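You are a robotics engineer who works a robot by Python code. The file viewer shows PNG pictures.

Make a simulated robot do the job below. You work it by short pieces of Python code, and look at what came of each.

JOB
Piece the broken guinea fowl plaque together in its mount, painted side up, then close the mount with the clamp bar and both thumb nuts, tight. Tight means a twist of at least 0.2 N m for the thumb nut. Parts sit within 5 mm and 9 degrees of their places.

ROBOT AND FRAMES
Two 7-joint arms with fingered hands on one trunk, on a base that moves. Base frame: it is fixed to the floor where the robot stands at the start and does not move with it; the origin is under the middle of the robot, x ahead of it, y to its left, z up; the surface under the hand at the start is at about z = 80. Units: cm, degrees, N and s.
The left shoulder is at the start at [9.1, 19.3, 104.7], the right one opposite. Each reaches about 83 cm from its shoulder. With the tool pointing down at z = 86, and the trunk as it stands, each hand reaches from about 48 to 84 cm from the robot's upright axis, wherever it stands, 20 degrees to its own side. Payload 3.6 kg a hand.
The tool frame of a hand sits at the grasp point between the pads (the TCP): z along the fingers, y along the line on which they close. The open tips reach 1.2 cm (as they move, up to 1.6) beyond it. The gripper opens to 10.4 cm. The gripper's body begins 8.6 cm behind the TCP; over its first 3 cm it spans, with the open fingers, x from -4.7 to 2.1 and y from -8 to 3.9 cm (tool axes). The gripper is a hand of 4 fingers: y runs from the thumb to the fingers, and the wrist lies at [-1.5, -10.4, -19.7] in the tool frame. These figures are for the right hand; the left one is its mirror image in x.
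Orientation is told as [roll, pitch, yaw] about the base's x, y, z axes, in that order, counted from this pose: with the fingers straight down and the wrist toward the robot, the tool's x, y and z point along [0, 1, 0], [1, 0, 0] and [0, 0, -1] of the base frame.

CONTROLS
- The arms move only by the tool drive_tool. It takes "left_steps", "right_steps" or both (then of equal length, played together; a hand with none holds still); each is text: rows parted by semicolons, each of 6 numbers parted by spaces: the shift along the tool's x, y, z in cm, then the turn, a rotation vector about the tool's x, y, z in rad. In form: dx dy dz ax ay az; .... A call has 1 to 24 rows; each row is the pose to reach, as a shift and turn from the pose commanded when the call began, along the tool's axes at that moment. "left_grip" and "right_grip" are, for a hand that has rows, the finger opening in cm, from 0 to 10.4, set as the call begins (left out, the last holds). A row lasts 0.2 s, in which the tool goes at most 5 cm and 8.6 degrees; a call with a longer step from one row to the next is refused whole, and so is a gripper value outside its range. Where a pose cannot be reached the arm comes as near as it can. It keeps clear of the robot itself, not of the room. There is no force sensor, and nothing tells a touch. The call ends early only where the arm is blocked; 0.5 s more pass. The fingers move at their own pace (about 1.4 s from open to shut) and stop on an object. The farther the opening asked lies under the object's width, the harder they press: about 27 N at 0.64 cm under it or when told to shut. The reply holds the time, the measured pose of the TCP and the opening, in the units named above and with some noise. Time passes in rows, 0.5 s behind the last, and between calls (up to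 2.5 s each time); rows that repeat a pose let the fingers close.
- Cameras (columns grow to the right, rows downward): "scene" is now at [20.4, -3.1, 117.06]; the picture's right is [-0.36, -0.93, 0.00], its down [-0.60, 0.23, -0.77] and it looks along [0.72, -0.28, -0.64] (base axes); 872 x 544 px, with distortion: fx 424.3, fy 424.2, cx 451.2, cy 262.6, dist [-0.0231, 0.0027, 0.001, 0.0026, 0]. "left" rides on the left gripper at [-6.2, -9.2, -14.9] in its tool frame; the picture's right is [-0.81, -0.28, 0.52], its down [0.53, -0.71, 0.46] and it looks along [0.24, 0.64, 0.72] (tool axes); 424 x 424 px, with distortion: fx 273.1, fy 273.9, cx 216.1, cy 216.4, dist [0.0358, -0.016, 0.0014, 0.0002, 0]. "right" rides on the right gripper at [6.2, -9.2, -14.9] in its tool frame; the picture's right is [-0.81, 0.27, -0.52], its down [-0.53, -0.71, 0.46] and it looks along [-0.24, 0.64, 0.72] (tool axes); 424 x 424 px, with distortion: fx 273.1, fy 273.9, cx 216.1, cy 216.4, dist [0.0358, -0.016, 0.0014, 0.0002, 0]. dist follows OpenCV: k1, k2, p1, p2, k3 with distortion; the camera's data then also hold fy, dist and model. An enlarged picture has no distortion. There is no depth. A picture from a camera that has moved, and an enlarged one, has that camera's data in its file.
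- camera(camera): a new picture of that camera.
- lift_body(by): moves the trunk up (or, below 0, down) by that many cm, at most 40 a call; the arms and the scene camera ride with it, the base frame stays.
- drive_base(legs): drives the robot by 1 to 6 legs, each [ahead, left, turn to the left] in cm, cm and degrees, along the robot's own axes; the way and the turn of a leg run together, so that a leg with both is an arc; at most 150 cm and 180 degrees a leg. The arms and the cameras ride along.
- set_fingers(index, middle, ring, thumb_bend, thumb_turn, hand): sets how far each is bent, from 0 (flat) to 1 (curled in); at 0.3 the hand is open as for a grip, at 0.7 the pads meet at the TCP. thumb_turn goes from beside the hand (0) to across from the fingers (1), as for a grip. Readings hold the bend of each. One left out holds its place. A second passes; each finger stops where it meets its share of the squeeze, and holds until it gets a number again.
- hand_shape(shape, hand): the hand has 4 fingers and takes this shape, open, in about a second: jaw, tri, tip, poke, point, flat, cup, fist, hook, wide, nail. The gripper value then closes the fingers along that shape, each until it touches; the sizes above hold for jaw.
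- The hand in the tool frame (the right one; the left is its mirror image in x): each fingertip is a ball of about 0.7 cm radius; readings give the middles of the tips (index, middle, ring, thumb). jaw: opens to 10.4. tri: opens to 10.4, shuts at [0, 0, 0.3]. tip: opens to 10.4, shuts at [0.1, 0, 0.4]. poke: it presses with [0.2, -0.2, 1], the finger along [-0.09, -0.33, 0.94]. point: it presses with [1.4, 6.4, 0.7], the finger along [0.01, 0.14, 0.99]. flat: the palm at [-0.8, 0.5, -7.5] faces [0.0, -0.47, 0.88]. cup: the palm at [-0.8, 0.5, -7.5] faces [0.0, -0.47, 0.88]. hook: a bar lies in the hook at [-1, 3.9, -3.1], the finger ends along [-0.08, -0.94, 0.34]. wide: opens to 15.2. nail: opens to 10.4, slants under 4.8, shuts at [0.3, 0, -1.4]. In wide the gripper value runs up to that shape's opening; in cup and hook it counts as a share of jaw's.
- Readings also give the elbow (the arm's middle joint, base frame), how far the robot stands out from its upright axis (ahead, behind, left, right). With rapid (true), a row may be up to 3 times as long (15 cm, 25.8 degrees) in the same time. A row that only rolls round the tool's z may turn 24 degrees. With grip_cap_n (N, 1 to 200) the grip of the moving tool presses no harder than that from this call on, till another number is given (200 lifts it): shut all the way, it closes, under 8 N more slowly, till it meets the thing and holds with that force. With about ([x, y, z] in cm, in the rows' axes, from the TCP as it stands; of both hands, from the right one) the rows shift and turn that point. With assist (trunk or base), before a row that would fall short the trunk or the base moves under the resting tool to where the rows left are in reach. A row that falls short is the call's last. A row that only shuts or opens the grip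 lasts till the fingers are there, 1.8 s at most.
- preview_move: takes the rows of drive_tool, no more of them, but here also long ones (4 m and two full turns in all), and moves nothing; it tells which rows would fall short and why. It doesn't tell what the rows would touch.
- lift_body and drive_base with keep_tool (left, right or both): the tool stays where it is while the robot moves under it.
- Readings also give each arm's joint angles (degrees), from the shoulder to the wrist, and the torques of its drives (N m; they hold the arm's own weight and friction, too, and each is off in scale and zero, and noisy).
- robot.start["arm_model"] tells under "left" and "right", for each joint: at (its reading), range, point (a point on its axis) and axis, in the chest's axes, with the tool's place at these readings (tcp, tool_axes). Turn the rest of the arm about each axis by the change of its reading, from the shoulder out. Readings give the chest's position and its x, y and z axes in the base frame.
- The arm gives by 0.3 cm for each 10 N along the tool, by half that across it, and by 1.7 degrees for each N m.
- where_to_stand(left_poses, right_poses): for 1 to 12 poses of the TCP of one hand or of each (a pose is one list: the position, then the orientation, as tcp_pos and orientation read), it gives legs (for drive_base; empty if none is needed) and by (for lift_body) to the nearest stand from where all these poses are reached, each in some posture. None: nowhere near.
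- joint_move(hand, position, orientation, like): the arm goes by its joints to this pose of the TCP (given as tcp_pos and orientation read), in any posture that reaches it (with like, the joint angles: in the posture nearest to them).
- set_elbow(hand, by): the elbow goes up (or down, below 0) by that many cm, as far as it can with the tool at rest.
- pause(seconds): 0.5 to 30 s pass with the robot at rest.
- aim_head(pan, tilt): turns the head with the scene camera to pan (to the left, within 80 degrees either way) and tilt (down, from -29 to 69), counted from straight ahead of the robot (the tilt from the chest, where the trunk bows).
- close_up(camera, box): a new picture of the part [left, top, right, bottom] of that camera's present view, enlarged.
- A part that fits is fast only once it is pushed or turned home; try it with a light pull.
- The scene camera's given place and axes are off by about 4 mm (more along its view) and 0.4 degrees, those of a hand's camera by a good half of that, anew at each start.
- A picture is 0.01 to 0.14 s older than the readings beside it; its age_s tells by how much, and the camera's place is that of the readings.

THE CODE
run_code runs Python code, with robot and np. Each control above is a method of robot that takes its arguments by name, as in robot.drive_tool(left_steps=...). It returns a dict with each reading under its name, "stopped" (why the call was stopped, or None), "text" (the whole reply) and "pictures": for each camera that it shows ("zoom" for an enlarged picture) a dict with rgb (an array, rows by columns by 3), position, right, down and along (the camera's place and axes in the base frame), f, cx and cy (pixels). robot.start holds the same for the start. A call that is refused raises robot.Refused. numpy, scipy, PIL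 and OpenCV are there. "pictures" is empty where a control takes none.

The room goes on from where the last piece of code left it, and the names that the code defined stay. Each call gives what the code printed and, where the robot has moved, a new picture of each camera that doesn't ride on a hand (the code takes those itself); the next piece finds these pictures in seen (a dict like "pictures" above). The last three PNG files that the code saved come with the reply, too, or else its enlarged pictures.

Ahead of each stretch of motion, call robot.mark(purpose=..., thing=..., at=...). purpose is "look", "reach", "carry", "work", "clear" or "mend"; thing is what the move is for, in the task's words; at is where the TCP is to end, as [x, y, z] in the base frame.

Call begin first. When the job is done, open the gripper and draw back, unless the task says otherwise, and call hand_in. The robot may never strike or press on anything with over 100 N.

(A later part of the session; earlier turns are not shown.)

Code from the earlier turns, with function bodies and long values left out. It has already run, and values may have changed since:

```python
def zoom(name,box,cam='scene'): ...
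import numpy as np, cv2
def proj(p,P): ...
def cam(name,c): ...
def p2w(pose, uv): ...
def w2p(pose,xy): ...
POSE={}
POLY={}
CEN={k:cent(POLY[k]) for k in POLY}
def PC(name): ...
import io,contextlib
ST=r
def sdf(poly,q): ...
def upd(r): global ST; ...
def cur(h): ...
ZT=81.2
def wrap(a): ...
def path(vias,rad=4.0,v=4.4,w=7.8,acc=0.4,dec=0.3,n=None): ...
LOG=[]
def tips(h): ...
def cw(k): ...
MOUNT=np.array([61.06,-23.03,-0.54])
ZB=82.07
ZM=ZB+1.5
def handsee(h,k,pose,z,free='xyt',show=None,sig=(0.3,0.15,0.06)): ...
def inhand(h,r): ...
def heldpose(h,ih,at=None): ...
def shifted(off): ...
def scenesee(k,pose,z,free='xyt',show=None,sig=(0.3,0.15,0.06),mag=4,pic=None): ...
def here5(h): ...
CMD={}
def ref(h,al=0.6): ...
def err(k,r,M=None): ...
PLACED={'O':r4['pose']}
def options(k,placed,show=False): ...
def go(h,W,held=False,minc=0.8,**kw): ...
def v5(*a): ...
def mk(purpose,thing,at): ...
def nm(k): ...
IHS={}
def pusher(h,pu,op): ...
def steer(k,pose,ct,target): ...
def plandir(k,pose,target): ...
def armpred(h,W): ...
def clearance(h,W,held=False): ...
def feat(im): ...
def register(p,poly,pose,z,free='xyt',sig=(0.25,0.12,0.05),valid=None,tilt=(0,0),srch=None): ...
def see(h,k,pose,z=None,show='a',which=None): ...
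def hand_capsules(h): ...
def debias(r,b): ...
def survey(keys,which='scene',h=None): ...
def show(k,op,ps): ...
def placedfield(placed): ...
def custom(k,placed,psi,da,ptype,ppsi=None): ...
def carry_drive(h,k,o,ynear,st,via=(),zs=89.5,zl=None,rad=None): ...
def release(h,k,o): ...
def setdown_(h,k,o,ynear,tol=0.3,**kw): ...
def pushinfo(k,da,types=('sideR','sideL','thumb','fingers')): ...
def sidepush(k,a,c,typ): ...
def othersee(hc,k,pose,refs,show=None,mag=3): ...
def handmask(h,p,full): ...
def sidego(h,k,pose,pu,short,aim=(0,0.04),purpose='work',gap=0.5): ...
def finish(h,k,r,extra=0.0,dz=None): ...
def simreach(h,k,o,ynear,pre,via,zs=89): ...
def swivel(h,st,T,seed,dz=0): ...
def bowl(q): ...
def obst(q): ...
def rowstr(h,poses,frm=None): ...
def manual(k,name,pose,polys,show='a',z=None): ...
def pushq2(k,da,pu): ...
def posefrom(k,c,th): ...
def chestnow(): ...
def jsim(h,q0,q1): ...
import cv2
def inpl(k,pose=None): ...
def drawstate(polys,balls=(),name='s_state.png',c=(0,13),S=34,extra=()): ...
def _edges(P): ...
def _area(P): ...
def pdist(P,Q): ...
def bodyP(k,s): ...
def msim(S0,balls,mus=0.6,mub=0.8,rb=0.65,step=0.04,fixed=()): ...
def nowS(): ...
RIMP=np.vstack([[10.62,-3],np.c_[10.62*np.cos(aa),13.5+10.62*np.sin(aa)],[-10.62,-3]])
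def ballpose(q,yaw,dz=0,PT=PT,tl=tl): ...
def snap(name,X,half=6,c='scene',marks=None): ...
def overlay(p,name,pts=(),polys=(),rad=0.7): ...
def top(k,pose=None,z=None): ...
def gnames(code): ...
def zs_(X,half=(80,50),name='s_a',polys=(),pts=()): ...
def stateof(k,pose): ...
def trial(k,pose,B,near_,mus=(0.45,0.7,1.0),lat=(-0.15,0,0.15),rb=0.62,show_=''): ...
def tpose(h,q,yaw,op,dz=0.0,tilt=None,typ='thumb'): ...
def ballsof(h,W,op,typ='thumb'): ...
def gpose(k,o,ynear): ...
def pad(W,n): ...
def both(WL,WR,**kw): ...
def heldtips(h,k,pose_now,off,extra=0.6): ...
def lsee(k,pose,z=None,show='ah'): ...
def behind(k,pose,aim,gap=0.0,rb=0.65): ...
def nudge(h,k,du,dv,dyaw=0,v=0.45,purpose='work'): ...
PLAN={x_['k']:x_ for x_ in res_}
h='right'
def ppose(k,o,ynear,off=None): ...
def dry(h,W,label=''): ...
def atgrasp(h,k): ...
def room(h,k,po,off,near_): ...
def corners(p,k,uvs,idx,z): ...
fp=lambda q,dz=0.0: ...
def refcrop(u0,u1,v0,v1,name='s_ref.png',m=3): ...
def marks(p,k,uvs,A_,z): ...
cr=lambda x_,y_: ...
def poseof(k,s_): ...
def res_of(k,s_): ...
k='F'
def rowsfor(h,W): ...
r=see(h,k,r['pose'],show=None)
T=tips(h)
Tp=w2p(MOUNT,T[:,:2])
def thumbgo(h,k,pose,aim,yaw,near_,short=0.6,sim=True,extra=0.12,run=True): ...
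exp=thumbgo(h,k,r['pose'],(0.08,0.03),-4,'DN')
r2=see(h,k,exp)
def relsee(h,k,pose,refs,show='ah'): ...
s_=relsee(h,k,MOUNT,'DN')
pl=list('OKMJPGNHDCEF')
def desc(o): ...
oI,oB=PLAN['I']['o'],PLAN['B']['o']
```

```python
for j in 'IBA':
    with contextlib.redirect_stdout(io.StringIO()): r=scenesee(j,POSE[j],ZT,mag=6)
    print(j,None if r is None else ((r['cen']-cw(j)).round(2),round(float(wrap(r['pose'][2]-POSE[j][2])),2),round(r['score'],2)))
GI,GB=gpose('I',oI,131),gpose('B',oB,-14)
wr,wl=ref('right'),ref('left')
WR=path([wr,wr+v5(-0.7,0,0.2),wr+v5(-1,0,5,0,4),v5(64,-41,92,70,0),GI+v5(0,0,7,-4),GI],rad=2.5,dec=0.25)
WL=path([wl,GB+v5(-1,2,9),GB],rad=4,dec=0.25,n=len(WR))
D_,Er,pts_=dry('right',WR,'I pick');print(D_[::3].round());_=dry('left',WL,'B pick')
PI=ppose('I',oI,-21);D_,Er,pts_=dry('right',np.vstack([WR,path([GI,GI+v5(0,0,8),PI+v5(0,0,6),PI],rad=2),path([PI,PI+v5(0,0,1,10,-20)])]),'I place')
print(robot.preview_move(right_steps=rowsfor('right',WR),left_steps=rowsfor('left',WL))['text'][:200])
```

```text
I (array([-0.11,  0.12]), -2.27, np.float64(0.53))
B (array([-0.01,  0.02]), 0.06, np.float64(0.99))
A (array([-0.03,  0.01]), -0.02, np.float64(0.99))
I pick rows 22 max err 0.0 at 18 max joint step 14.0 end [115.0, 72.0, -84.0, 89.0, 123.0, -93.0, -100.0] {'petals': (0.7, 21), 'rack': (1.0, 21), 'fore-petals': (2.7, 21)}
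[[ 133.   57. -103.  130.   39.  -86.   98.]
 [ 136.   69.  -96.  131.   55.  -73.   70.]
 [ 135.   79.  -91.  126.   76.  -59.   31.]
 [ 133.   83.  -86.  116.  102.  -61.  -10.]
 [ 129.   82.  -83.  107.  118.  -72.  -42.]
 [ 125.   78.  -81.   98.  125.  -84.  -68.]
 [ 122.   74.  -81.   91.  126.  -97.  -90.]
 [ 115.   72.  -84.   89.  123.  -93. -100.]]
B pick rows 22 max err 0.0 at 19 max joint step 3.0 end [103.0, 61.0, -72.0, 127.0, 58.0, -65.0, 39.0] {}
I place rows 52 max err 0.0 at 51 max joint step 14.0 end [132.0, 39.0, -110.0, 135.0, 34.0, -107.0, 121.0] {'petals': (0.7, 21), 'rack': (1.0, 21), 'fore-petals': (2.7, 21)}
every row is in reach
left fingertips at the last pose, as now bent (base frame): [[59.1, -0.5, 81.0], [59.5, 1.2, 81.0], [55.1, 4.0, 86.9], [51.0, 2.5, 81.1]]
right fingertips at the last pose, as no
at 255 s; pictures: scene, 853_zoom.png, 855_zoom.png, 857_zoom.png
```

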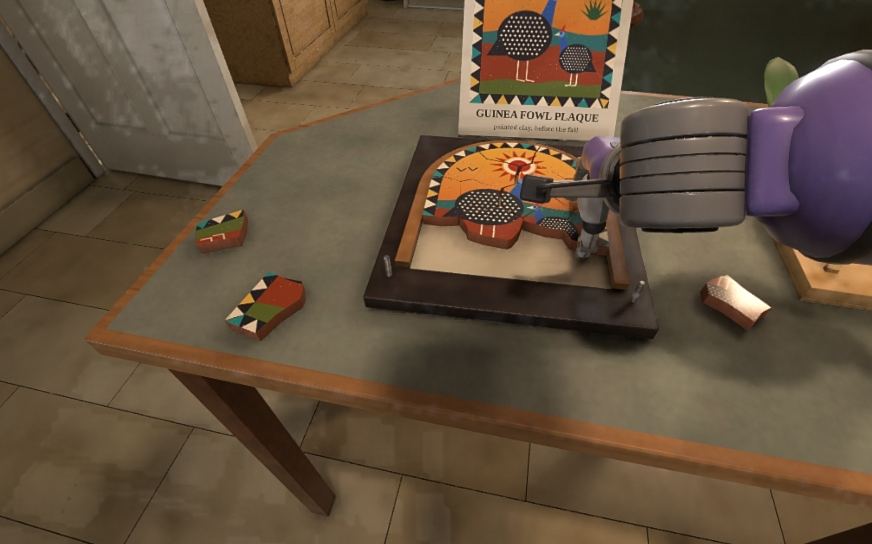

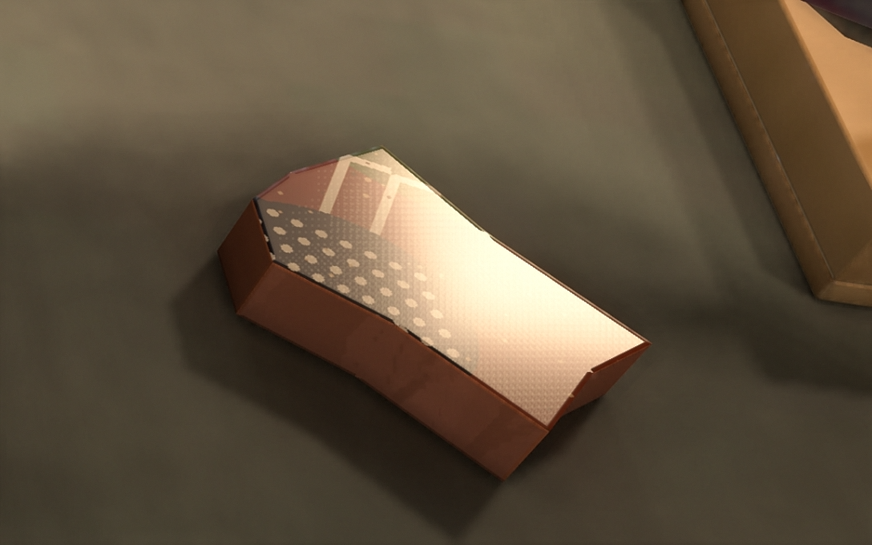

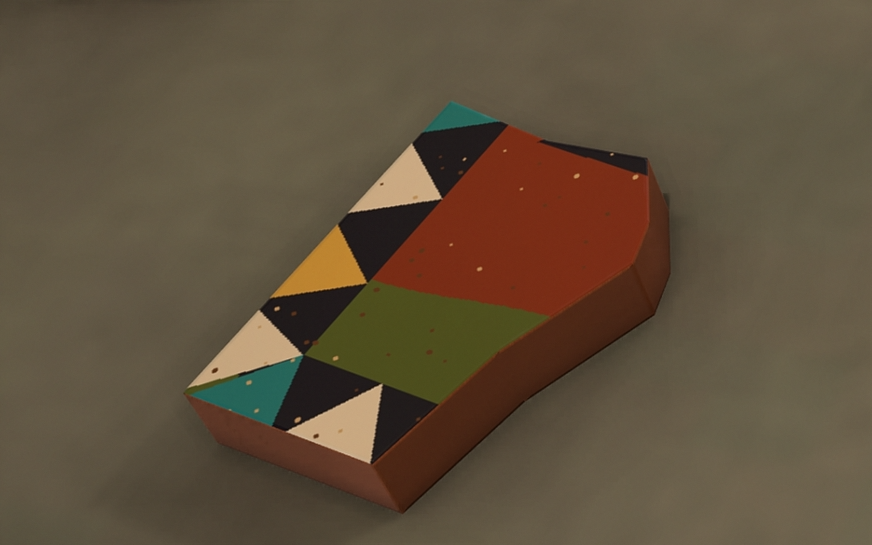

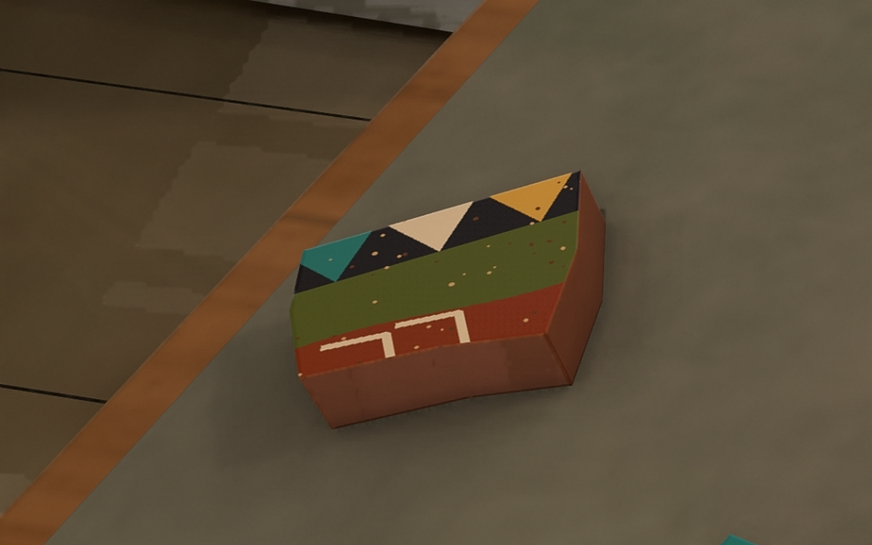

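```python
mk('reach',nm('I')+' and '+nm('B'),GI)
_=both(WL,WR,grip={'left':8.9,'right':5.3},cap=200)
atgrasp('right','I');atgrasp('left','B')
survey('FDNE')
rI=handsee('right','I',POSE['I'],ZT,show='ah');rB=handsee('left','B',POSE['B'],ZT,show='al')
print(None if rI is None else rI['cen']-cw('I'),rB['cen']-cw('B'))
p=zs_(np.r_[cw('I'),ZT],half=(73,45.5),polys=[top('I',POSE['I'],ZT)],pts=tips('right'))
```

```text
t=259.9 left rows 22 at [ 55.11   1.42  81.21 -13.8   -0.2 ] err [-0.1  -0.04 -0.13  0.27 -0.2 ] open 8.77
t=259.9 right rows 22 at [ 62.03 -46.53  81.28 131.2   -0.3 ] err [-0.06 -0.11 -0.06  0.11 -0.3 ] open 5.27
tips to outline [1.75, 1.36, 1.85] z [1.   0.97 0.99] [125.7, 71.8, -98.8, 88.2, 127.0, -89.4, -102.6]
tips to outline [1.51, 1.63, 1.76] z [0.89 0.9  0.93] [105.1, 61.0, -75.7, 126.7, 57.3, -63.4, 40.3]
F [ 0.02 -0.05 -0.09] (0.99,1.00); D [0.08 0.07 1.13] (1.00,1.00); N [0.13 0.05 0.03] (0.99,1.00); E [0.08 0.03 0.47] (1.00,1.00); 
right cam I: cen [ 61.99 -46.57] th 150.86 z 81.46 tilt [0. 0.] score 0.908 seen 0.65
left cam B: cen [55.44  1.41] th -13.80 z 81.46 tilt [0. 0.] score 0.888 seen 0.70
[-0.12476631 -0.11175156] [ 0.06306425 -0.00956369]
at 260 s; pictures: scene, ah.png, al.png, s_a.png
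```

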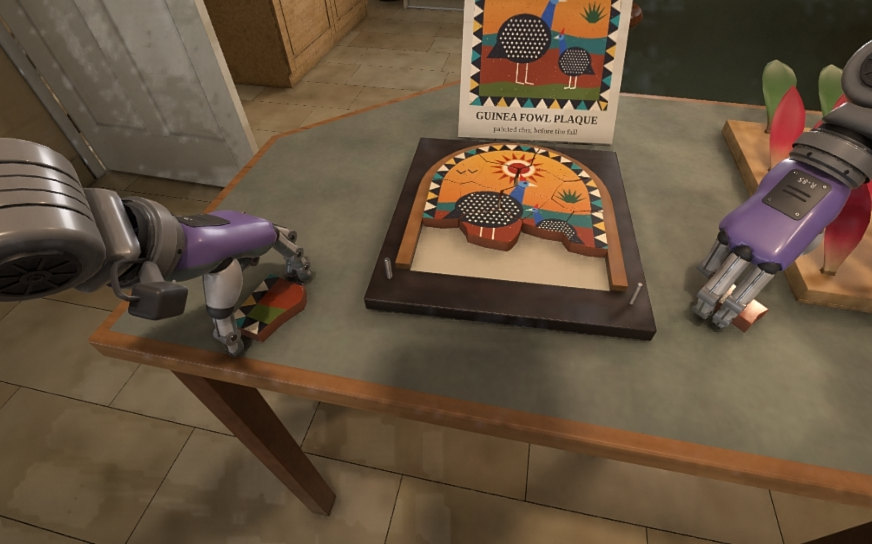

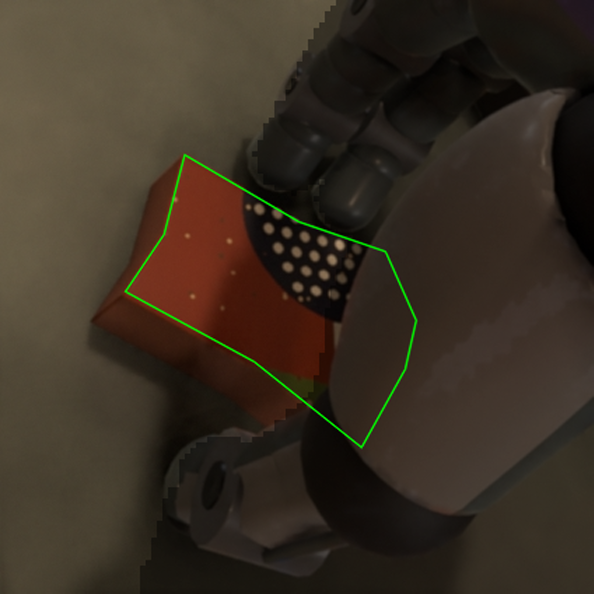

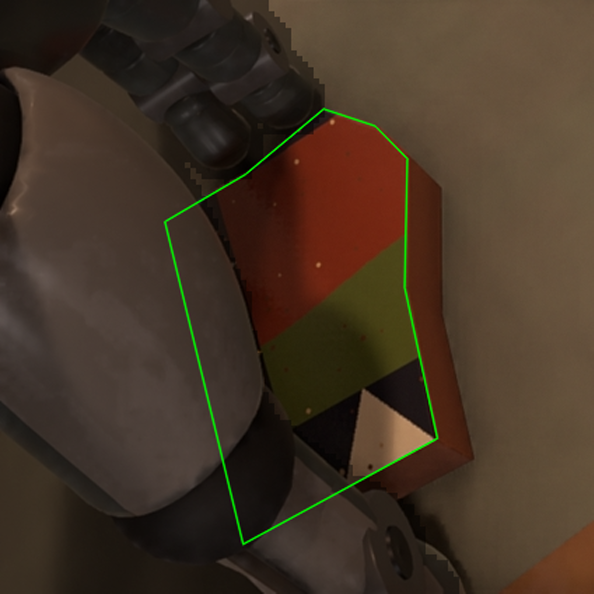

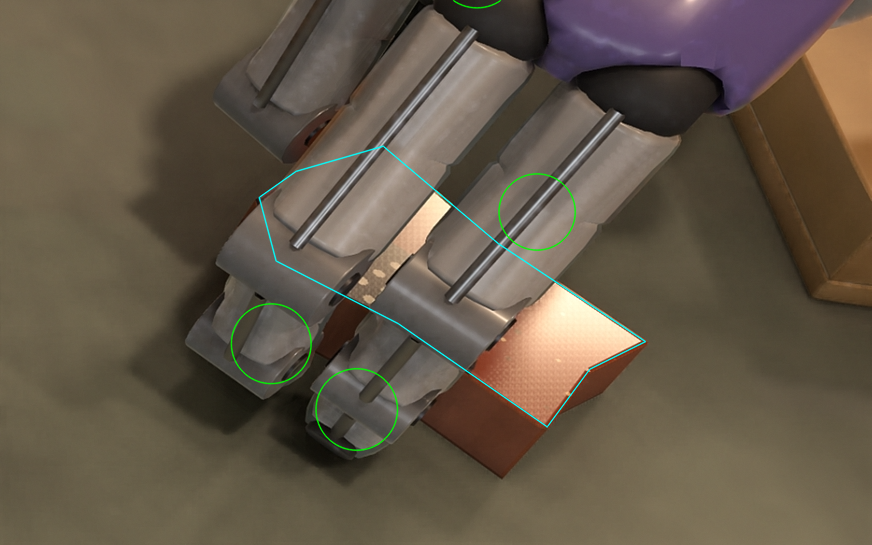

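```python
mk('reach',nm('I')+' and '+nm('B'),GI)
r_=upd(robot.drive_tool(left_steps='0 0 0 0 0 0',right_steps='0 0 0 0 0 0',left_grip=0.0,right_grip=0.0,grip_cap_n=10));LOG.append(r_)
print(r_['time'],r_['left_opening'],r_['right_opening'])
def gripcheck(h,k,show):
    r_=handsee(h,k,POSE[k],ZT,show=show);IHS[h]=inhand(h,r_);po_,z_=heldpose(h,IHS[h]);T_=tips(h)
    print('moved',(r_['cen']-cw(k)).round(2),round(float(wrap(r_['pose'][2]-POSE[k][2])),1),'tips to outline',[round(float(sdf(p2w(po_,POLY[k]),T_[i,:2])),2) for i in (0,1,3)],IHS[h]);return po_
poI=gripcheck('right','I','ah');poB=gripcheck('left','B','al')
for off in ((-0.42,-2.4),(-0.2,-2.7)): room('right','I',poI,np.array(off),'EDF')
for off in ((0.25,-2.5),(0.3,-2.8)): room('left','B',poB,np.array(off),'CE')
```

```text
261.8 6.42 3.01
right cam I: cen [ 62.21 -46.76] th 147.46 z 81.46 tilt [0. 0.] score 0.772 seen 0.58
moved [ 0.1  -0.31] -3.6 tips to outline [0.55, 0.58, 0.44] {'d': array([-6.07815607,  1.87621811]), 'th': np.float64(16.255589822092105), 'dz': np.float64(0.17187936429711215)}
left cam B: cen [55.49  1.39] th -13.53 z 81.46 tilt [0. 0.] score 0.886 seen 0.62
moved [ 0.12 -0.02] 0.5 tips to outline [0.35, 0.38, 0.68] {'d': array([-3.24923335, -8.03416011]), 'th': np.float64(0.2674736764432364), 'dz': np.float64(0.24187936429711954)}
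[[2.82, 4.97], [4.6, 4.71], [2.42, 0.65]] [('E', 2.28), ('D', 2.03), ('F', 1.88)] rim 3.65
[[2.99, 5.55], [4.77, 5.29], [2.25, 0.08]] [('E', 2.28), ('D', 1.44), ('F', 1.44)] rim 3.08
piece to [('E', 0.38), ('D', 2.58), ('F', 1.6)] rim 4.66
[[3.04, 4.67], [4.82, 4.41], [2.64, 0.35]] [('E', 2.6), ('D', 2.27), ('F', 1.83)] rim 3.35
[[3.21, 5.25], [4.99, 4.99], [2.47, -0.22]] [('E', 2.56), ('D', 1.67), ('F', 1.4)] rim 2.78
piece to [('E', 0.72), ('D', 2.8), ('F', 1.68)] rim 4.44
[[-6.93, 4.91], [-8.69, 4.81], [-7.88, -3.17]] [('C', 2.2), ('E', 2.01)] rim -0.17
[[-6.93, 5.51], [-8.69, 5.41], [-7.88, -3.77]] [('C', 1.6), ('E', 1.7)] rim -0.77
piece to [('C', 2.53), ('E', 1.14)] rim 0.42
[[-6.88, 4.61], [-8.64, 4.51], [-7.83, -3.47]] [('C', 2.5), ('E', 2.07)] rim -0.47
[[-6.88, 5.21], [-8.64, 5.11], [-7.83, -4.07]] [('C', 1.9), ('E', 1.84)] rim -1.07
piece to [('C', 2.82), ('E', 1.28)] rim 0.47
at 262 s; pictures: scene, ah.png, al.png
```

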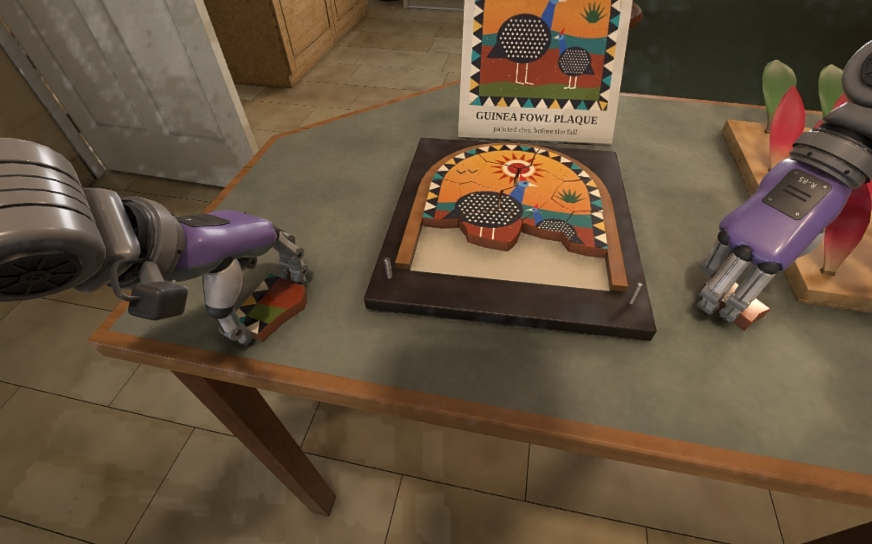

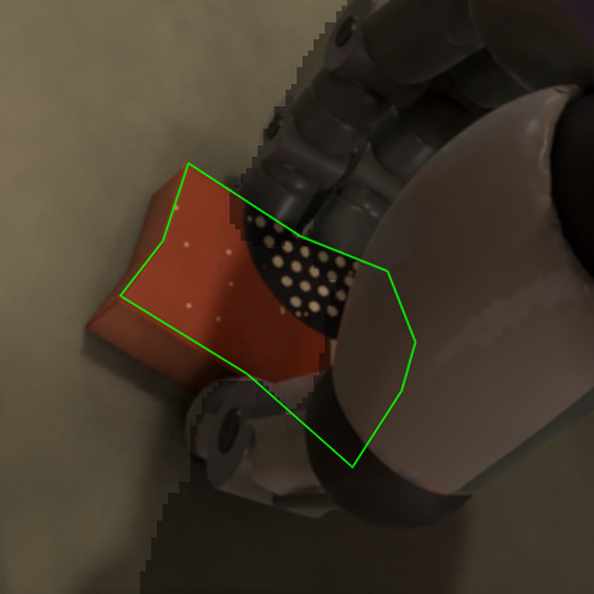

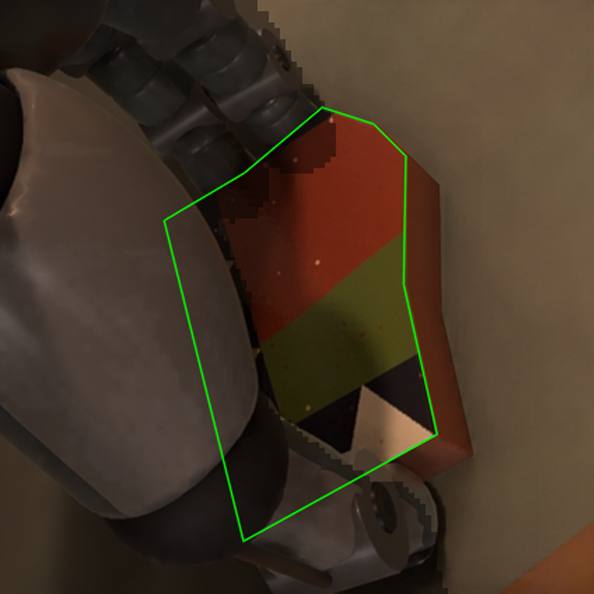

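```python
h='right';k='I'
for off in ((-0.45,-2.75),(-0.25,-2.7)):
    po=shifted(np.array(off));q,d,L=behind(k,po,(0.05,0.03));print(off,q.round(2),'clear E',min(pdist(inpl('E'),POLY[k]+off)[0].min(),pdist(POLY[k]+off,inpl('E'))[0].min()).round(2))
    trial(k,po,[q-0.5*d,q+L*d],'EDF',mus=(0.35,0.6),rb=0.65,show_='EF')
```

```text
(-0.45, -2.75) [ 2.55 -0.03] clear E 0.53
  mu 0.35 I(-0.01,-0.05,2) E(0.08,0.03,1) F(0.02,-0.05,-0) f1 | I(-0.01,-0.02,5) E(0.01,0.09,2) F(0.02,-0.05,-0) f1 | I(0.08,-0.06,12) E(-0.11,0.36,10) F(0.13,0.09,-0) f2
  mu 0.6 I(-0.03,-0.04,2) E(0.07,0.04,1) F(0.02,-0.05,-0) f1 | I(-0.09,0.02,5) E(-0.03,0.17,4) F(0.02,-0.05,-0) f1 | I(-0.15,0.05,10) E(-0.24,0.48,13) F(0.03,-0.05,-0) f1
(-0.25, -2.7) [ 2.9  -0.06] clear E 0.68
  mu 0.35 I(0.10,-0.13,3) E(0.08,0.03,0) F(0.02,-0.05,-0) f1 | I(0.08,-0.09,7) E(0.04,0.06,2) F(0.05,-0.01,-0) f1 | I(0.11,-0.08,10) E(-0.02,0.12,3) F(0.12,0.07,-1) f2
  mu 0.6 I(-0.04,-0.05,2) E(0.05,0.05,1) F(0.02,-0.05,-0) f1 | I(-0.11,0.02,5) E(-0.04,0.13,4) F(0.02,-0.05,-0) f1 | I(-0.10,-0.02,11) E(-0.22,0.42,11) F(0.02,-0.05,-0) f1
at 262 s; pictures: none, as the robot has not moved
```

```python
o=dict(oI);o['off']=np.array([-0.38,-2.75])
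r=setdown_(h,k,o,-17,minc=-1.0)
print(ST['right_joint angles'],ST['left_opening'],here5('left'))
s_=relsee(h,k,r['pose'],'ED')
T=tips(h);Tp=w2p(MOUNT,T[:,:2]);print(Tp.round(2),pdist(bodyP(k,s_),Tp[[0,1,3]])[0],ST['right_opening'])
print('tips to neighbours',[(j,round(float(pdist(inpl(j),Tp[[0,1,3]])[0].min()),2)) for j in 'EDF'])
```

```text
clearance {'petals': (1.8, 0), 'rack': (1.2, 0), 'fore-petals': (4.5, 0)}
t=267.5 right rows 25 at [ 63.64 -26.06  83.36 -16.6   -0.  ] err [ 0.04  0.12 -0.02  0.2  -0.  ] open 2.87
right cam I: cen [ 64.02 -26.8 ] th 1.38 z 82.59 tilt [10.3 -1.1] score 0.501 seen 0.52
want [ 63.35 -26.08] 83.57 in-hand z 83.53 elbow [53.74, -53.4, 106.43]
Traceback (most recent call last):
  File "code180", line 3, in <module>
    r=setdown_(h,k,o,-17,minc=-1.0)
  File "code67", line 15, in setdown_
    assert np.linalg.norm(r['cen']-want)<0.5 and abs(r['z']-ZM)<tol and abs(z-ZM)<0.4
           ^^^^^^^^^^^^^^^^^^^^^^^^^^^^^^^^^^^^^^^^^^^^^^^^^^^^^^^^^^^^^^^^^^^^^^^^^^
AssertionError
at 268 s; pictures: scene, 888_zoom.png
```

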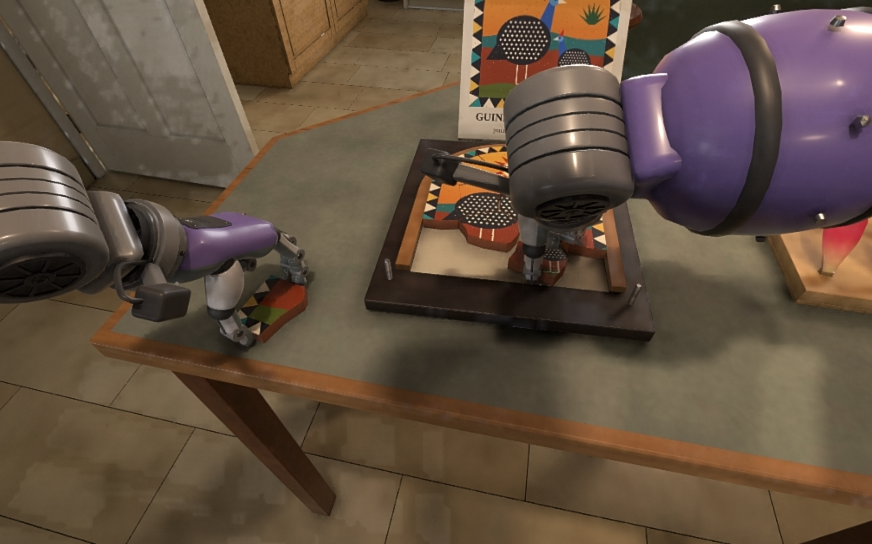

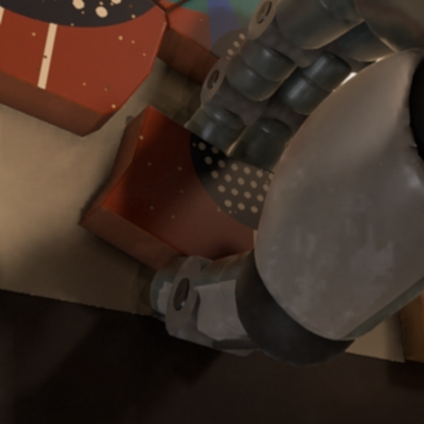

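```python
po,z=heldpose(h,IHS[h]);r=handsee(h,k,po,ZM,show='ah');print(err(k,r))
p=zs_(np.r_[p2w(po,CEN[k]),ZM],half=(73,45.5),polys=[top(k,po,ZM),top(k,po,ZB)])
```

```text
right cam I: cen [ 63.53 -26.34] th -0.83 z 83.57 tilt [0. 0.] score 0.472 seen 0.48
[-0.12 -2.56 -0.29]
at 268 s; pictures: ah.png, s_a.png
```

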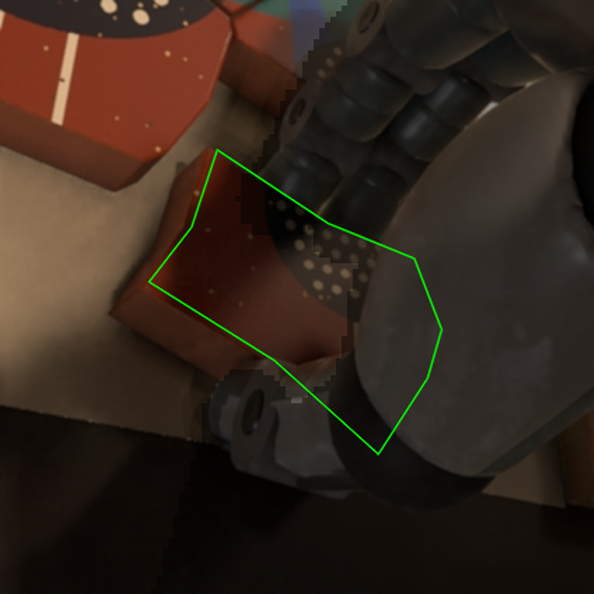

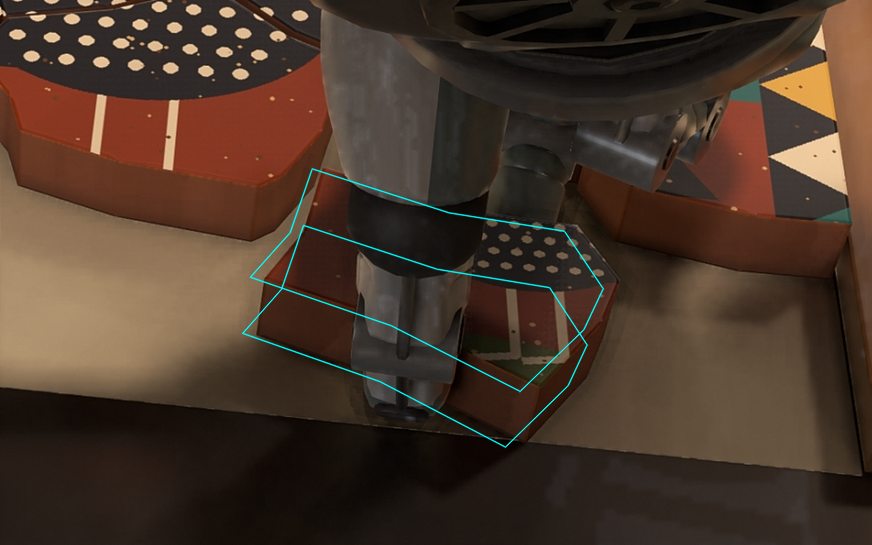

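```python
print(corners(p,k,[(320,174),(263,281),(537,385),(619,281),(578,225)],[8,1,3,5,6],ZM))
release(h,k,o)
p=zs_(np.r_[p2w(po,CEN[k]),ZM],half=(73,45.5))
s_,_d=corners(p,k,[(320,174),(263,281),(537,385),(619,281),(578,225)],[8,1,3,5,6],ZM);overlay(p,'s_a.png',(),[top(k,poseof(k,s_),ZM)])
T=tips(h);Tp=w2p(MOUNT,T[:,:2]);print(Tp.round(2),pdist(bodyP(k,s_),Tp[[0,1,3]])[0],ST['right_opening'])
print('tips to neighbours',[(j,round(float(pdist(inpl(j),Tp[[0,1,3]])[0].min()),2)) for j in 'EDF'])
```

```text
(array([-0.24241729, -2.64921792,  2.79996747]), array([[-0.35, -2.85],
       [-0.26, -2.8 ],
       [-0.19, -2.53],
       [-0.2 , -2.48],
       [-0.24, -2.52]]))
t=268.8 right grip 4.07 -> 3.89 [63.74, -26.01, 83.33]
[[ 2.89  5.42]
 [ 4.49  5.  ]
 [ 5.26  1.69]
 [ 2.21 -0.07]] [1.23380679 1.04107383 1.07347246] 3.89
tips to neighbours [('E', 2.21), ('D', 1.61), ('F', 1.82)]
at 269 s; pictures: scene, s_a.png
```

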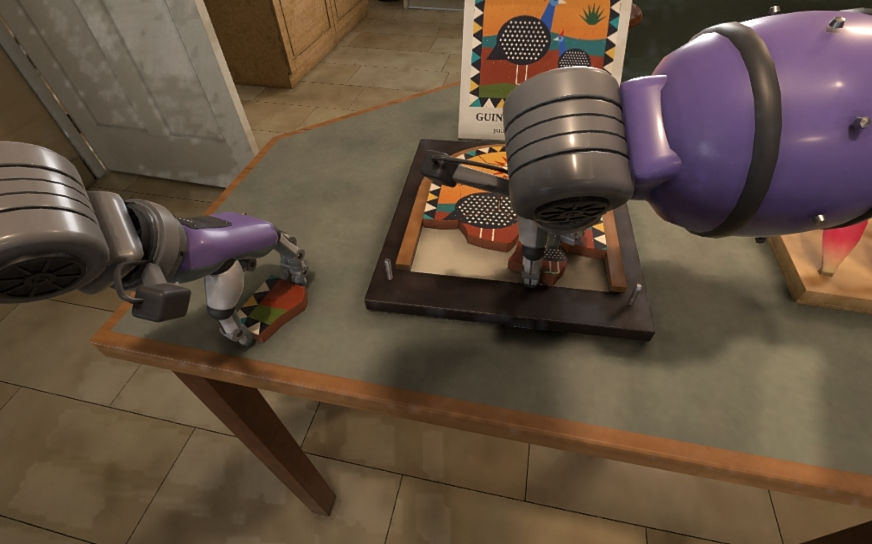

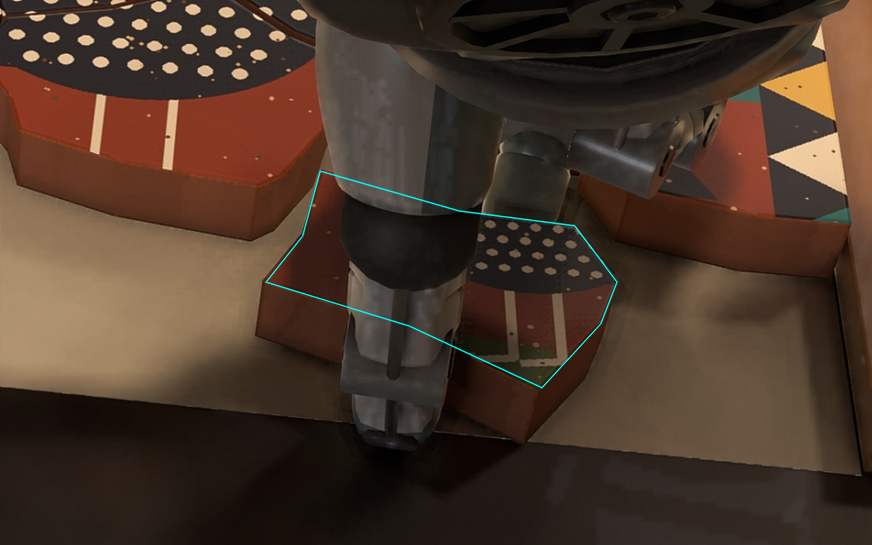

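```python
po=poseof(k,s_);q,d,L=behind(k,po,(0.05,0.03));print(q,d,L)
for du0,du1 in ((-0.1,-0.1),(-0.2,-0.2),(-0.25,-0.1),(-0.3,-0.3)):
    print(du0,du1);trial(k,po,[q-0.5*d+[du0,0],q+[du0,0.05],q+L*d+[du1,0.05]],'EDF',mus=(0.4,0.7),rb=0.65,lat=(-0.12,0,0.12))
```

```text
[2.93906503 0.0304424 ] [0.10445489 0.99452963] 2.6938705340172713
-0.1 -0.1
  mu 0.4 I(0.04,-0.03,3) f1 | I(0.02,0.00,5) f1 | I(0.04,0.02,7) f2
  mu 0.7 I(0.04,-0.03,3) f1 | I(-0.02,0.03,5) f1 | I(-0.11,0.07,8) f1
-0.2 -0.2
  mu 0.4 I(0.12,-0.09,-0) f1 | I(0.03,-0.02,3) f1 | I(0.02,0.01,6) f1
  mu 0.7 I(0.11,-0.09,-0) f1 | I(0.02,-0.02,3) f1 | I(-0.02,0.04,5) f1
-0.25 -0.1
  mu 0.4 I(0.22,-0.11,1) f3 | I(0.15,-0.04,4) f1 | I(0.09,0.01,6) f2
  mu 0.7 I(0.22,-0.11,1) f3 | I(0.15,-0.04,4) f1 | I(0.09,0.02,6) f2
-0.3 -0.3
  mu 0.4 I(0.19,-0.17,-3) f1 | I(0.11,-0.08,0) f1 | I(0.02,-0.02,4) f1
  mu 0.7 I(0.19,-0.17,-3) f1 | I(0.10,-0.08,1) f1 | I(0.01,-0.01,4) f1
at 269 s; pictures: none, as the robot has not moved
```

```python
op=ST[h+'_opening'];w=ref(h);b0=ballsof(h,[w],op)[0];q2=q+[-0.28,0.1]
V=[w,tpose(h,b0[:2]+[0.05,0.15],w[3],op,0.2),tpose(h,q2-0.4*d,-18,op,0.05)]
W=np.vstack([path(V[:2],v=2.0,acc=0.8,dec=0.8),path([V[1],V[2],tpose(h,q2+(L-1.05)*d,-18,op)],rad=0.2,v=0.7,acc=0.7,dec=0.4)])
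print(ballsof(h,W,op).round(2).tolist(),W[-1]);_=dry(h,W);print(robot.preview_move(right_steps=rowsfor(h,W))['text'][:100])
mk('work',nm(k)+': push it home',W[-1]);go(h,W,al=0)
exp=shifted(np.array([-0.05,-1.0]))
p=zs_(np.r_[p2w(exp,CEN[k]),ZM],half=(73,45.5),polys=[top(k,exp,ZM)]);s_=relsee(h,k,exp,'E')
```

```text
[[2.3, 0.1, 1.03], [2.31, 0.13, 1.1], [2.32, 0.18, 1.18], [2.34, 0.24, 1.25], [2.54, -0.12, 1.14], [2.68, 0.34, 1.09], [2.75, 0.99, 1.07], [2.8, 1.51, 1.06], [2.83, 1.77, 1.05]] [ 65.06842368 -26.60417261  84.32634933 -18.         -20.30954752]
 rows 9 max err 0.0 at 4 max joint step 5.0 end [134.0, 35.0, -114.0, 130.0, 39.0, -108.0, 128.0] {}
every row is in reach
right fingertips at the last pose, as now bent (base frame): [[67.8, -26.5, 84
t=271.1 right rows 9 at [ 65.15 -26.54  84.26 -18.2  -20.3 ] err [ 0.08  0.06 -0.07 -0.2   0.01] open 4.05
I [ -0.11  -1.   -13.55] score 0.33 0.8 bias [[-0.02, 0.11, -0.01]]
at 271 s; pictures: scene, s_a.png, ah.png
```

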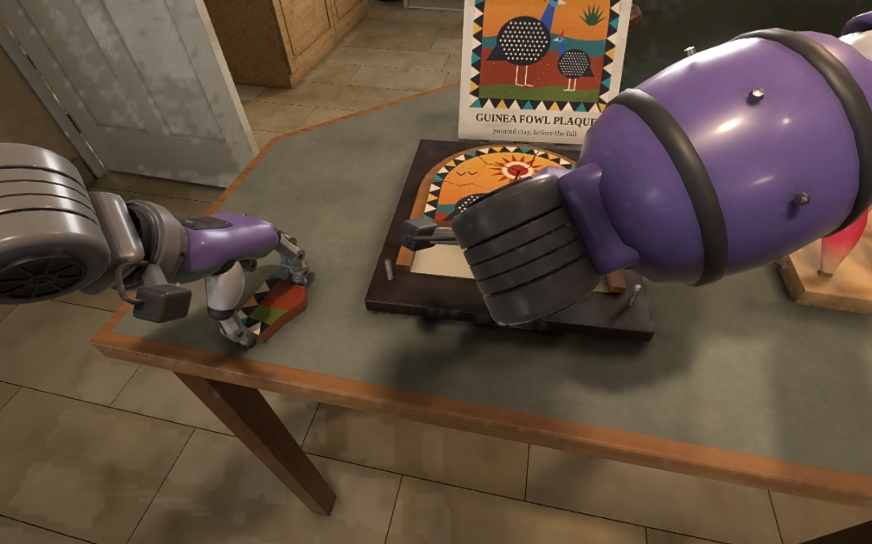

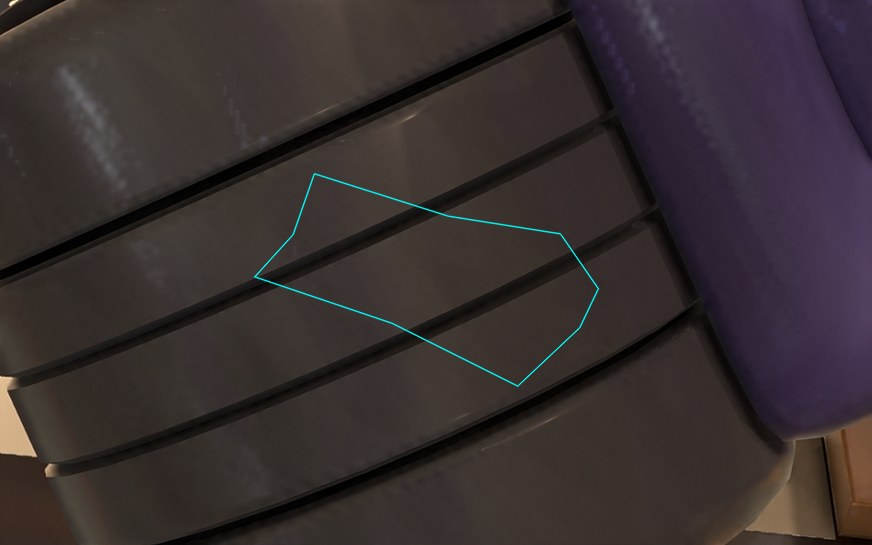

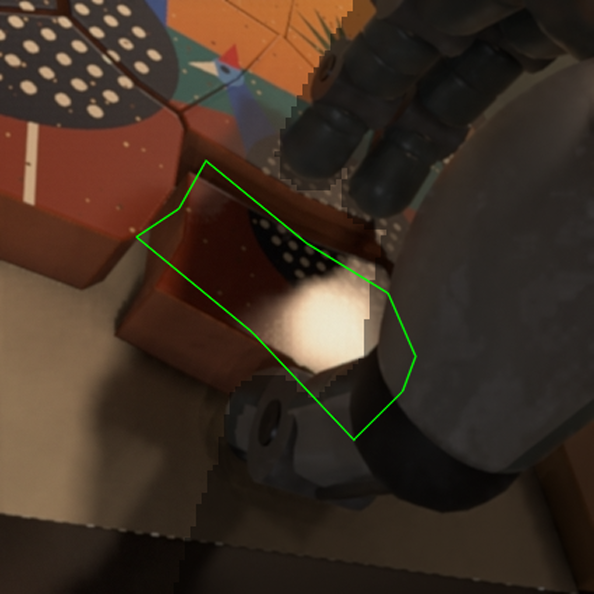

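```python
def zh_(h,X,half=70,name=None,polys=(),pts=(),up=2,gain=1.0):
    name=name or h[0]+'_z';b_=cam(h[0]+'_b',h);uv=proj(PC(h[0]+'_b'),np.array(X,float));cx,cy=np.clip(uv,half,424-half)
    zoom(name,[float(cx-half),float(cy-half),float(cx+half),float(cy+half)],cam=h);p_=dict(PC(name))
    im=cv2.resize(p_['rgb'],None,fx=up,fy=up,interpolation=cv2.INTER_CUBIC);p_['rgb']=(255*(im/255.)**(1/gain)).astype(np.uint8)
    for k_ in ('f','fy'): 
        if k_ in p_ and p_[k_] is not None: p_[k_]=p_[k_]*up
    for k_ in ('cx','cy'): p_[k_]=(p_[k_]+0.5)*up-0.5
    overlay(p_,name+'.png',pts,polys);return p_
p=zh_(h,np.r_[p2w(exp,CEN[k]),ZM],half=70,polys=[top(k,exp,ZM),top('E'),top('D')],gain=1.6)
```

```text
at 271 s; pictures: r_z.png
```

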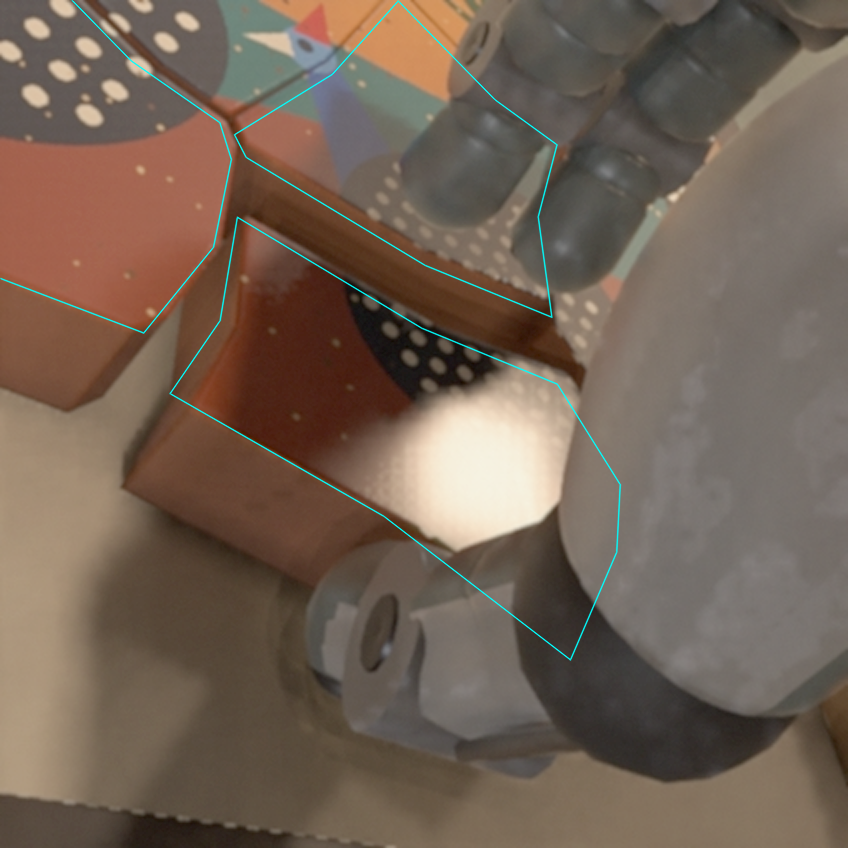

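```python
s_,d_=corners(p,k,[(248,217),(237,320),(190,398),(573,373)],[8,0,1,6],ZM);print(s_.round(2),d_);s_[:2]-=[-0.02,0.11];print(s_.round(2))
bnow=ballsof(h,[here5(h)],op)[0][:2];dd=pdist(bodyP(k,s_),bnow[None])[0];print(bnow,dd)
for D_ in ((0.0,1.0),(-0.15,1.05),(-0.3,1.05),(-0.15,1.15)):
    print(D_);trial(k,poseof(k,s_),[bnow,bnow+D_],'EDF',mus=(0.4,0.7),lat=(0,),rb=float(dd[0]),show_='EF')
```

```text
[ 0.23 -0.83  2.24] [[ 0.11 -0.94]
 [ 0.18 -0.92]
 [ 0.19 -0.99]
 [ 0.3  -0.72]]
[ 0.25 -0.94  2.24]
[2.75746293 1.84900924] [0.84986064]
(0.0, 1.0)
  mu 0.4 I(0.39,0.01,-3) E(0.08,0.03,0) F(0.15,0.38,-0) f5
  mu 0.7 I(0.39,0.01,-3) E(0.08,0.03,0) F(0.15,0.38,-0) f5
(-0.15, 1.05)
  mu 0.4 I(0.34,0.00,-5) E(0.08,0.03,0) F(0.15,0.28,-0) f3
  mu 0.7 I(0.30,0.03,-5) E(0.08,0.03,0) F(0.14,0.27,-0) f3
(-0.3, 1.05)
  mu 0.4 I(0.28,-0.06,-6) E(0.08,0.03,0) F(0.13,0.16,-0) f2
  mu 0.7 I(0.19,0.01,-7) E(0.08,0.03,0) F(0.08,0.15,-1) f2
(-0.15, 1.15)
  mu 0.4 I(0.33,0.11,-5) E(0.08,0.03,0) F(0.15,0.37,-0) f4
  mu 0.7 I(0.31,0.13,-6) E(0.08,0.03,0) F(0.14,0.37,-0) f4
at 271 s; pictures: none, as the robot has not moved
```

```python
print(bodyP(k,s_).round(2)[[2,3,4]])
for B in ([bnow,bnow+(-0.15,1.05)],[bnow,bnow+(-0.3,1.1)]):
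    print('same');trial(k,poseof(k,s_),B,'EDFN',mus=(0.4,0.7),lat=(0,),rb=float(dd[0]),show_='EF')
for B in ([(5.6,0.5),(5.5,0.95),(4.95,1.78)],[(5.6,0.5),(5.5,0.95),(4.8,1.75)],[(5.9,0.6),(5.7,1.1),(5.05,1.85)]):
    print(B);trial(k,poseof(k,s_),B,'EDFN',mus=(0.4,0.7),rb=0.7,show_='EF')
```

```text
[[2.94 2.71]
 [5.2  1.55]
 [6.29 3.19]]
same
  mu 0.4 I(0.34,0.00,-5) E(0.08,0.03,0) F(0.16,0.26,-0) f8
  mu 0.7 I(0.31,0.03,-6) E(0.08,0.03,0) F(0.15,0.25,-0) f6
same
  mu 0.4 I(0.29,-0.01,-7) E(0.08,0.03,0) F(0.14,0.20,-0) f6
  mu 0.7 I(0.16,0.08,-6) E(0.08,0.03,0) F(0.08,0.17,-1) f6
[(5.6, 0.5), (5.5, 0.95), (4.95, 1.78)]
  mu 0.4 I(-0.23,-0.01,2) E(-0.08,0.16,4) F(0.02,-0.05,-0) f1 | I(-0.24,-0.05,1) E(-0.08,0.16,4) F(0.02,-0.05,-0) f1 | I(-0.21,-0.12,1) E(-0.03,0.13,3) F(0.02,-0.05,-0) f1
  mu 0.7 I(-0.26,0.00,1) E(-0.10,0.18,5) F(0.02,-0.05,-0) f1 | I(-0.24,-0.05,1) E(-0.08,0.16,4) F(0.02,-0.05,-0) f1 | I(-0.21,-0.12,1) E(-0.03,0.13,3) F(0.02,-0.05,-0) f1
[(5.6, 0.5), (5.5, 0.95), (4.8, 1.75)]
  mu 0.4 I(-0.22,-0.03,2) E(-0.06,0.14,3) F(0.02,-0.05,-0) f1 | I(-0.30,-0.03,-1) E(-0.11,0.19,5) F(0.02,-0.05,-0) f1 | I(-0.27,-0.10,-1) E(-0.07,0.16,4) F(0.02,-0.05,-0) f1
  mu 0.7 I(-0.32,0.02,-1) E(-0.13,0.21,5) F(0.02,-0.05,-0) f1 | I(-0.30,-0.03,-1) E(-0.11,0.19,5) F(0.02,-0.05,-0) f1 | I(-0.27,-0.10,-1) E(-0.07,0.16,4) F(0.02,-0.05,-0) f1
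[(5.9, 0.6), (5.7, 1.1), (5.05, 1.85)]
  mu 0.4 I(-0.31,0.01,-1) E(-0.13,0.21,5) F(0.02,-0.05,-0) f1 | I(-0.27,-0.08,-1) E(-0.08,0.16,4) F(0.02,-0.05,-0) f1 | I(-0.22,-0.21,-1) E(-0.01,0.10,2) F(0.02,-0.05,-0) f1
  mu 0.7 I(-0.31,0.01,-1) E(-0.13,0.21,5) F(0.02,-0.05,-0) f1 | I(-0.27,-0.08,-1) E(-0.08,0.16,4) F(0.02,-0.05,-0) f1 | I(-0.22,-0.19,-0) E(-0.01,0.11,3) F(0.02,-0.05,-0) f1
at 271 s; pictures: none, as the robot has not moved
```

```python
S_={j:stateof(j,PLACED[j]) for j in 'EDFN'};S_[k]=s_.copy()
for D_ in ((-0.05,0.35),(-0.05,0.5)):
    for mu in (0.4,0.7):
        S2,_=msim(S_,[bnow,bnow+D_],0.6,mu,rb=float(dd[0]));v3=bodyP(k,S2[k])[3];print(D_,mu,S2[k].round(2),S2['F'].round(2),v3.round(2))
        B=[v3+(0.35,-1.2),v3+(0.2,-0.67),POLY[k][3]+(0.25,-0.64)];S3,_=msim(S2,B,0.6,mu,rb=0.7);print('   ',np.round(B,2).tolist(),{j:S3[j].round(2).tolist() for j in 'IEF'})
for B in ([(5.35,0.4),(5.3,0.85),(5.15,1.78)],[(5.35,0.4),(5.3,0.85),(5.05,1.76)]):
    print(B);trial(k,poseof(k,s_),B,'EDFN',mus=(0.4,0.7),rb=0.7,show_='EF')
```

```text
(-0.05, 0.35) 0.4 [ 0.28 -0.63  0.26] [ 0.02 -0.05 -0.09] [5.15 1.81]
    [[5.5, 0.61], [5.35, 1.14], [5.1, 1.79]] {'I': [-0.02, -0.01, 1.64], 'E': [0.07, 0.03, 0.84], 'F': [0.02, -0.05, -0.09]}
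(-0.05, 0.35) 0.7 [ 0.27 -0.62 -0.25] [ 0.02 -0.05 -0.09] [5.1  1.81]
    [[5.45, 0.61], [5.3, 1.14], [5.1, 1.79]] {'I': [-0.02, -0.01, 1.59], 'E': [0.07, 0.03, 0.78], 'F': [0.02, -0.05, -0.09]}
(-0.05, 0.5) 0.4 [ 0.3  -0.48 -0.72] [ 0.03 -0.04 -0.22] [5.12 1.93]
    [[5.47, 0.73], [5.32, 1.26], [5.1, 1.79]] {'I': [0.05, 0.03, 0.11], 'E': [0.08, 0.03, 0.47], 'F': [0.04, -0.02, -0.73]}
(-0.05, 0.5) 0.7 [ 0.29 -0.47 -1.06] [ 0.03 -0.05 -0.13] [5.09 1.93]
    [[5.44, 0.73], [5.29, 1.26], [5.1, 1.79]] {'I': [0.05, 0.03, 0.05], 'E': [0.08, 0.03, 0.47], 'F': [0.03, -0.01, -1.22]}
[(5.35, 0.4), (5.3, 0.85), (5.15, 1.78)]
  mu 0.4 I(0.17,-0.43,12) E(0.07,0.03,1) F(0.05,0.02,-1) f1 | I(-0.06,-0.14,7) E(-0.04,0.11,4) F(0.02,-0.05,-0) f1 | I(-0.07,-0.17,6) E(-0.03,0.11,4) F(0.02,-0.05,-0) f1
  mu 0.7 I(-0.08,-0.13,6) E(-0.04,0.12,4) F(0.02,-0.05,-0) f1 | I(-0.08,-0.13,6) E(-0.04,0.12,4) F(0.02,-0.05,-0) f1 | I(-0.07,-0.17,6) E(-0.03,0.11,4) F(0.02,-0.05,-0) f1
[(5.35, 0.4), (5.3, 0.85), (5.05, 1.76)]
  mu 0.4 I(0.18,-0.47,11) E(0.08,0.03,0) F(0.04,-0.00,-1) f1 | I(-0.08,-0.13,6) E(-0.03,0.11,4) F(0.02,-0.05,-0) f1 | I(-0.11,-0.15,5) E(-0.03,0.12,4) F(0.02,-0.05,-0) f1
  mu 0.7 I(-0.11,-0.12,5) E(-0.04,0.12,4) F(0.02,-0.05,-0) f1 | I(-0.12,-0.11,5) E(-0.04,0.12,4) F(0.02,-0.05,-0) f1 | I(-0.11,-0.15,5) E(-0.03,0.12,4) F(0.02,-0.05,-0) f1
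at 271 s; pictures: none, as the robot has not moved
```

```python
w=CMD[h].copy();bc=ballsof(h,[w],op)[0][:2];print(bc)
V1=tpose(h,bc+(-0.05,0.48),-18,op)
V=[V1,tpose(h,bc+(-0.1,-0.1),-17,op,0.03),tpose(h,(4.4,0.65),-8,op,0.05),tpose(h,(5.45,0.6),-3,op,0.03),tpose(h,(5.33,1.15),-3,op)]
W=np.vstack([path([w,V1],v=0.35,acc=0.8,dec=0.6),path(V,rad=0.4,v=1.1,acc=0.6,dec=0.6),path([V[-1],tpose(h,(5.13,1.72),-3,op)],v=0.4,acc=0.9,dec=0.5)])
print(ballsof(h,W,op).round(2).tolist())
mk('work',nm(k)+': push it home',W[-1]);go(h,W,al=0)
p=zh_(h,np.r_[p2w(MOUNT,CEN[k]),ZM],half=70,polys=[top(k,MOUNT,ZM),top('E'),top('D')],gain=1.6)
```

```text
[2.83077535 1.76532035]
[[2.8, 2.04, 1.05], [2.78, 2.25, 1.05], [2.87, 1.61, 1.08], [3.95, 0.92, 1.09], [5.19, 0.61, 1.08], [5.33, 1.15, 1.05], [5.26, 1.36, 1.05], [5.17, 1.6, 1.05], [5.13, 1.72, 1.05]]
t=273.3 right rows 9 at [ 65.2  -28.24  84.29  -3.2  -20.2 ] err [ 0.08  0.04 -0.04 -0.2   0.11] open 4.05
at 273 s; pictures: scene, r_z.png
```

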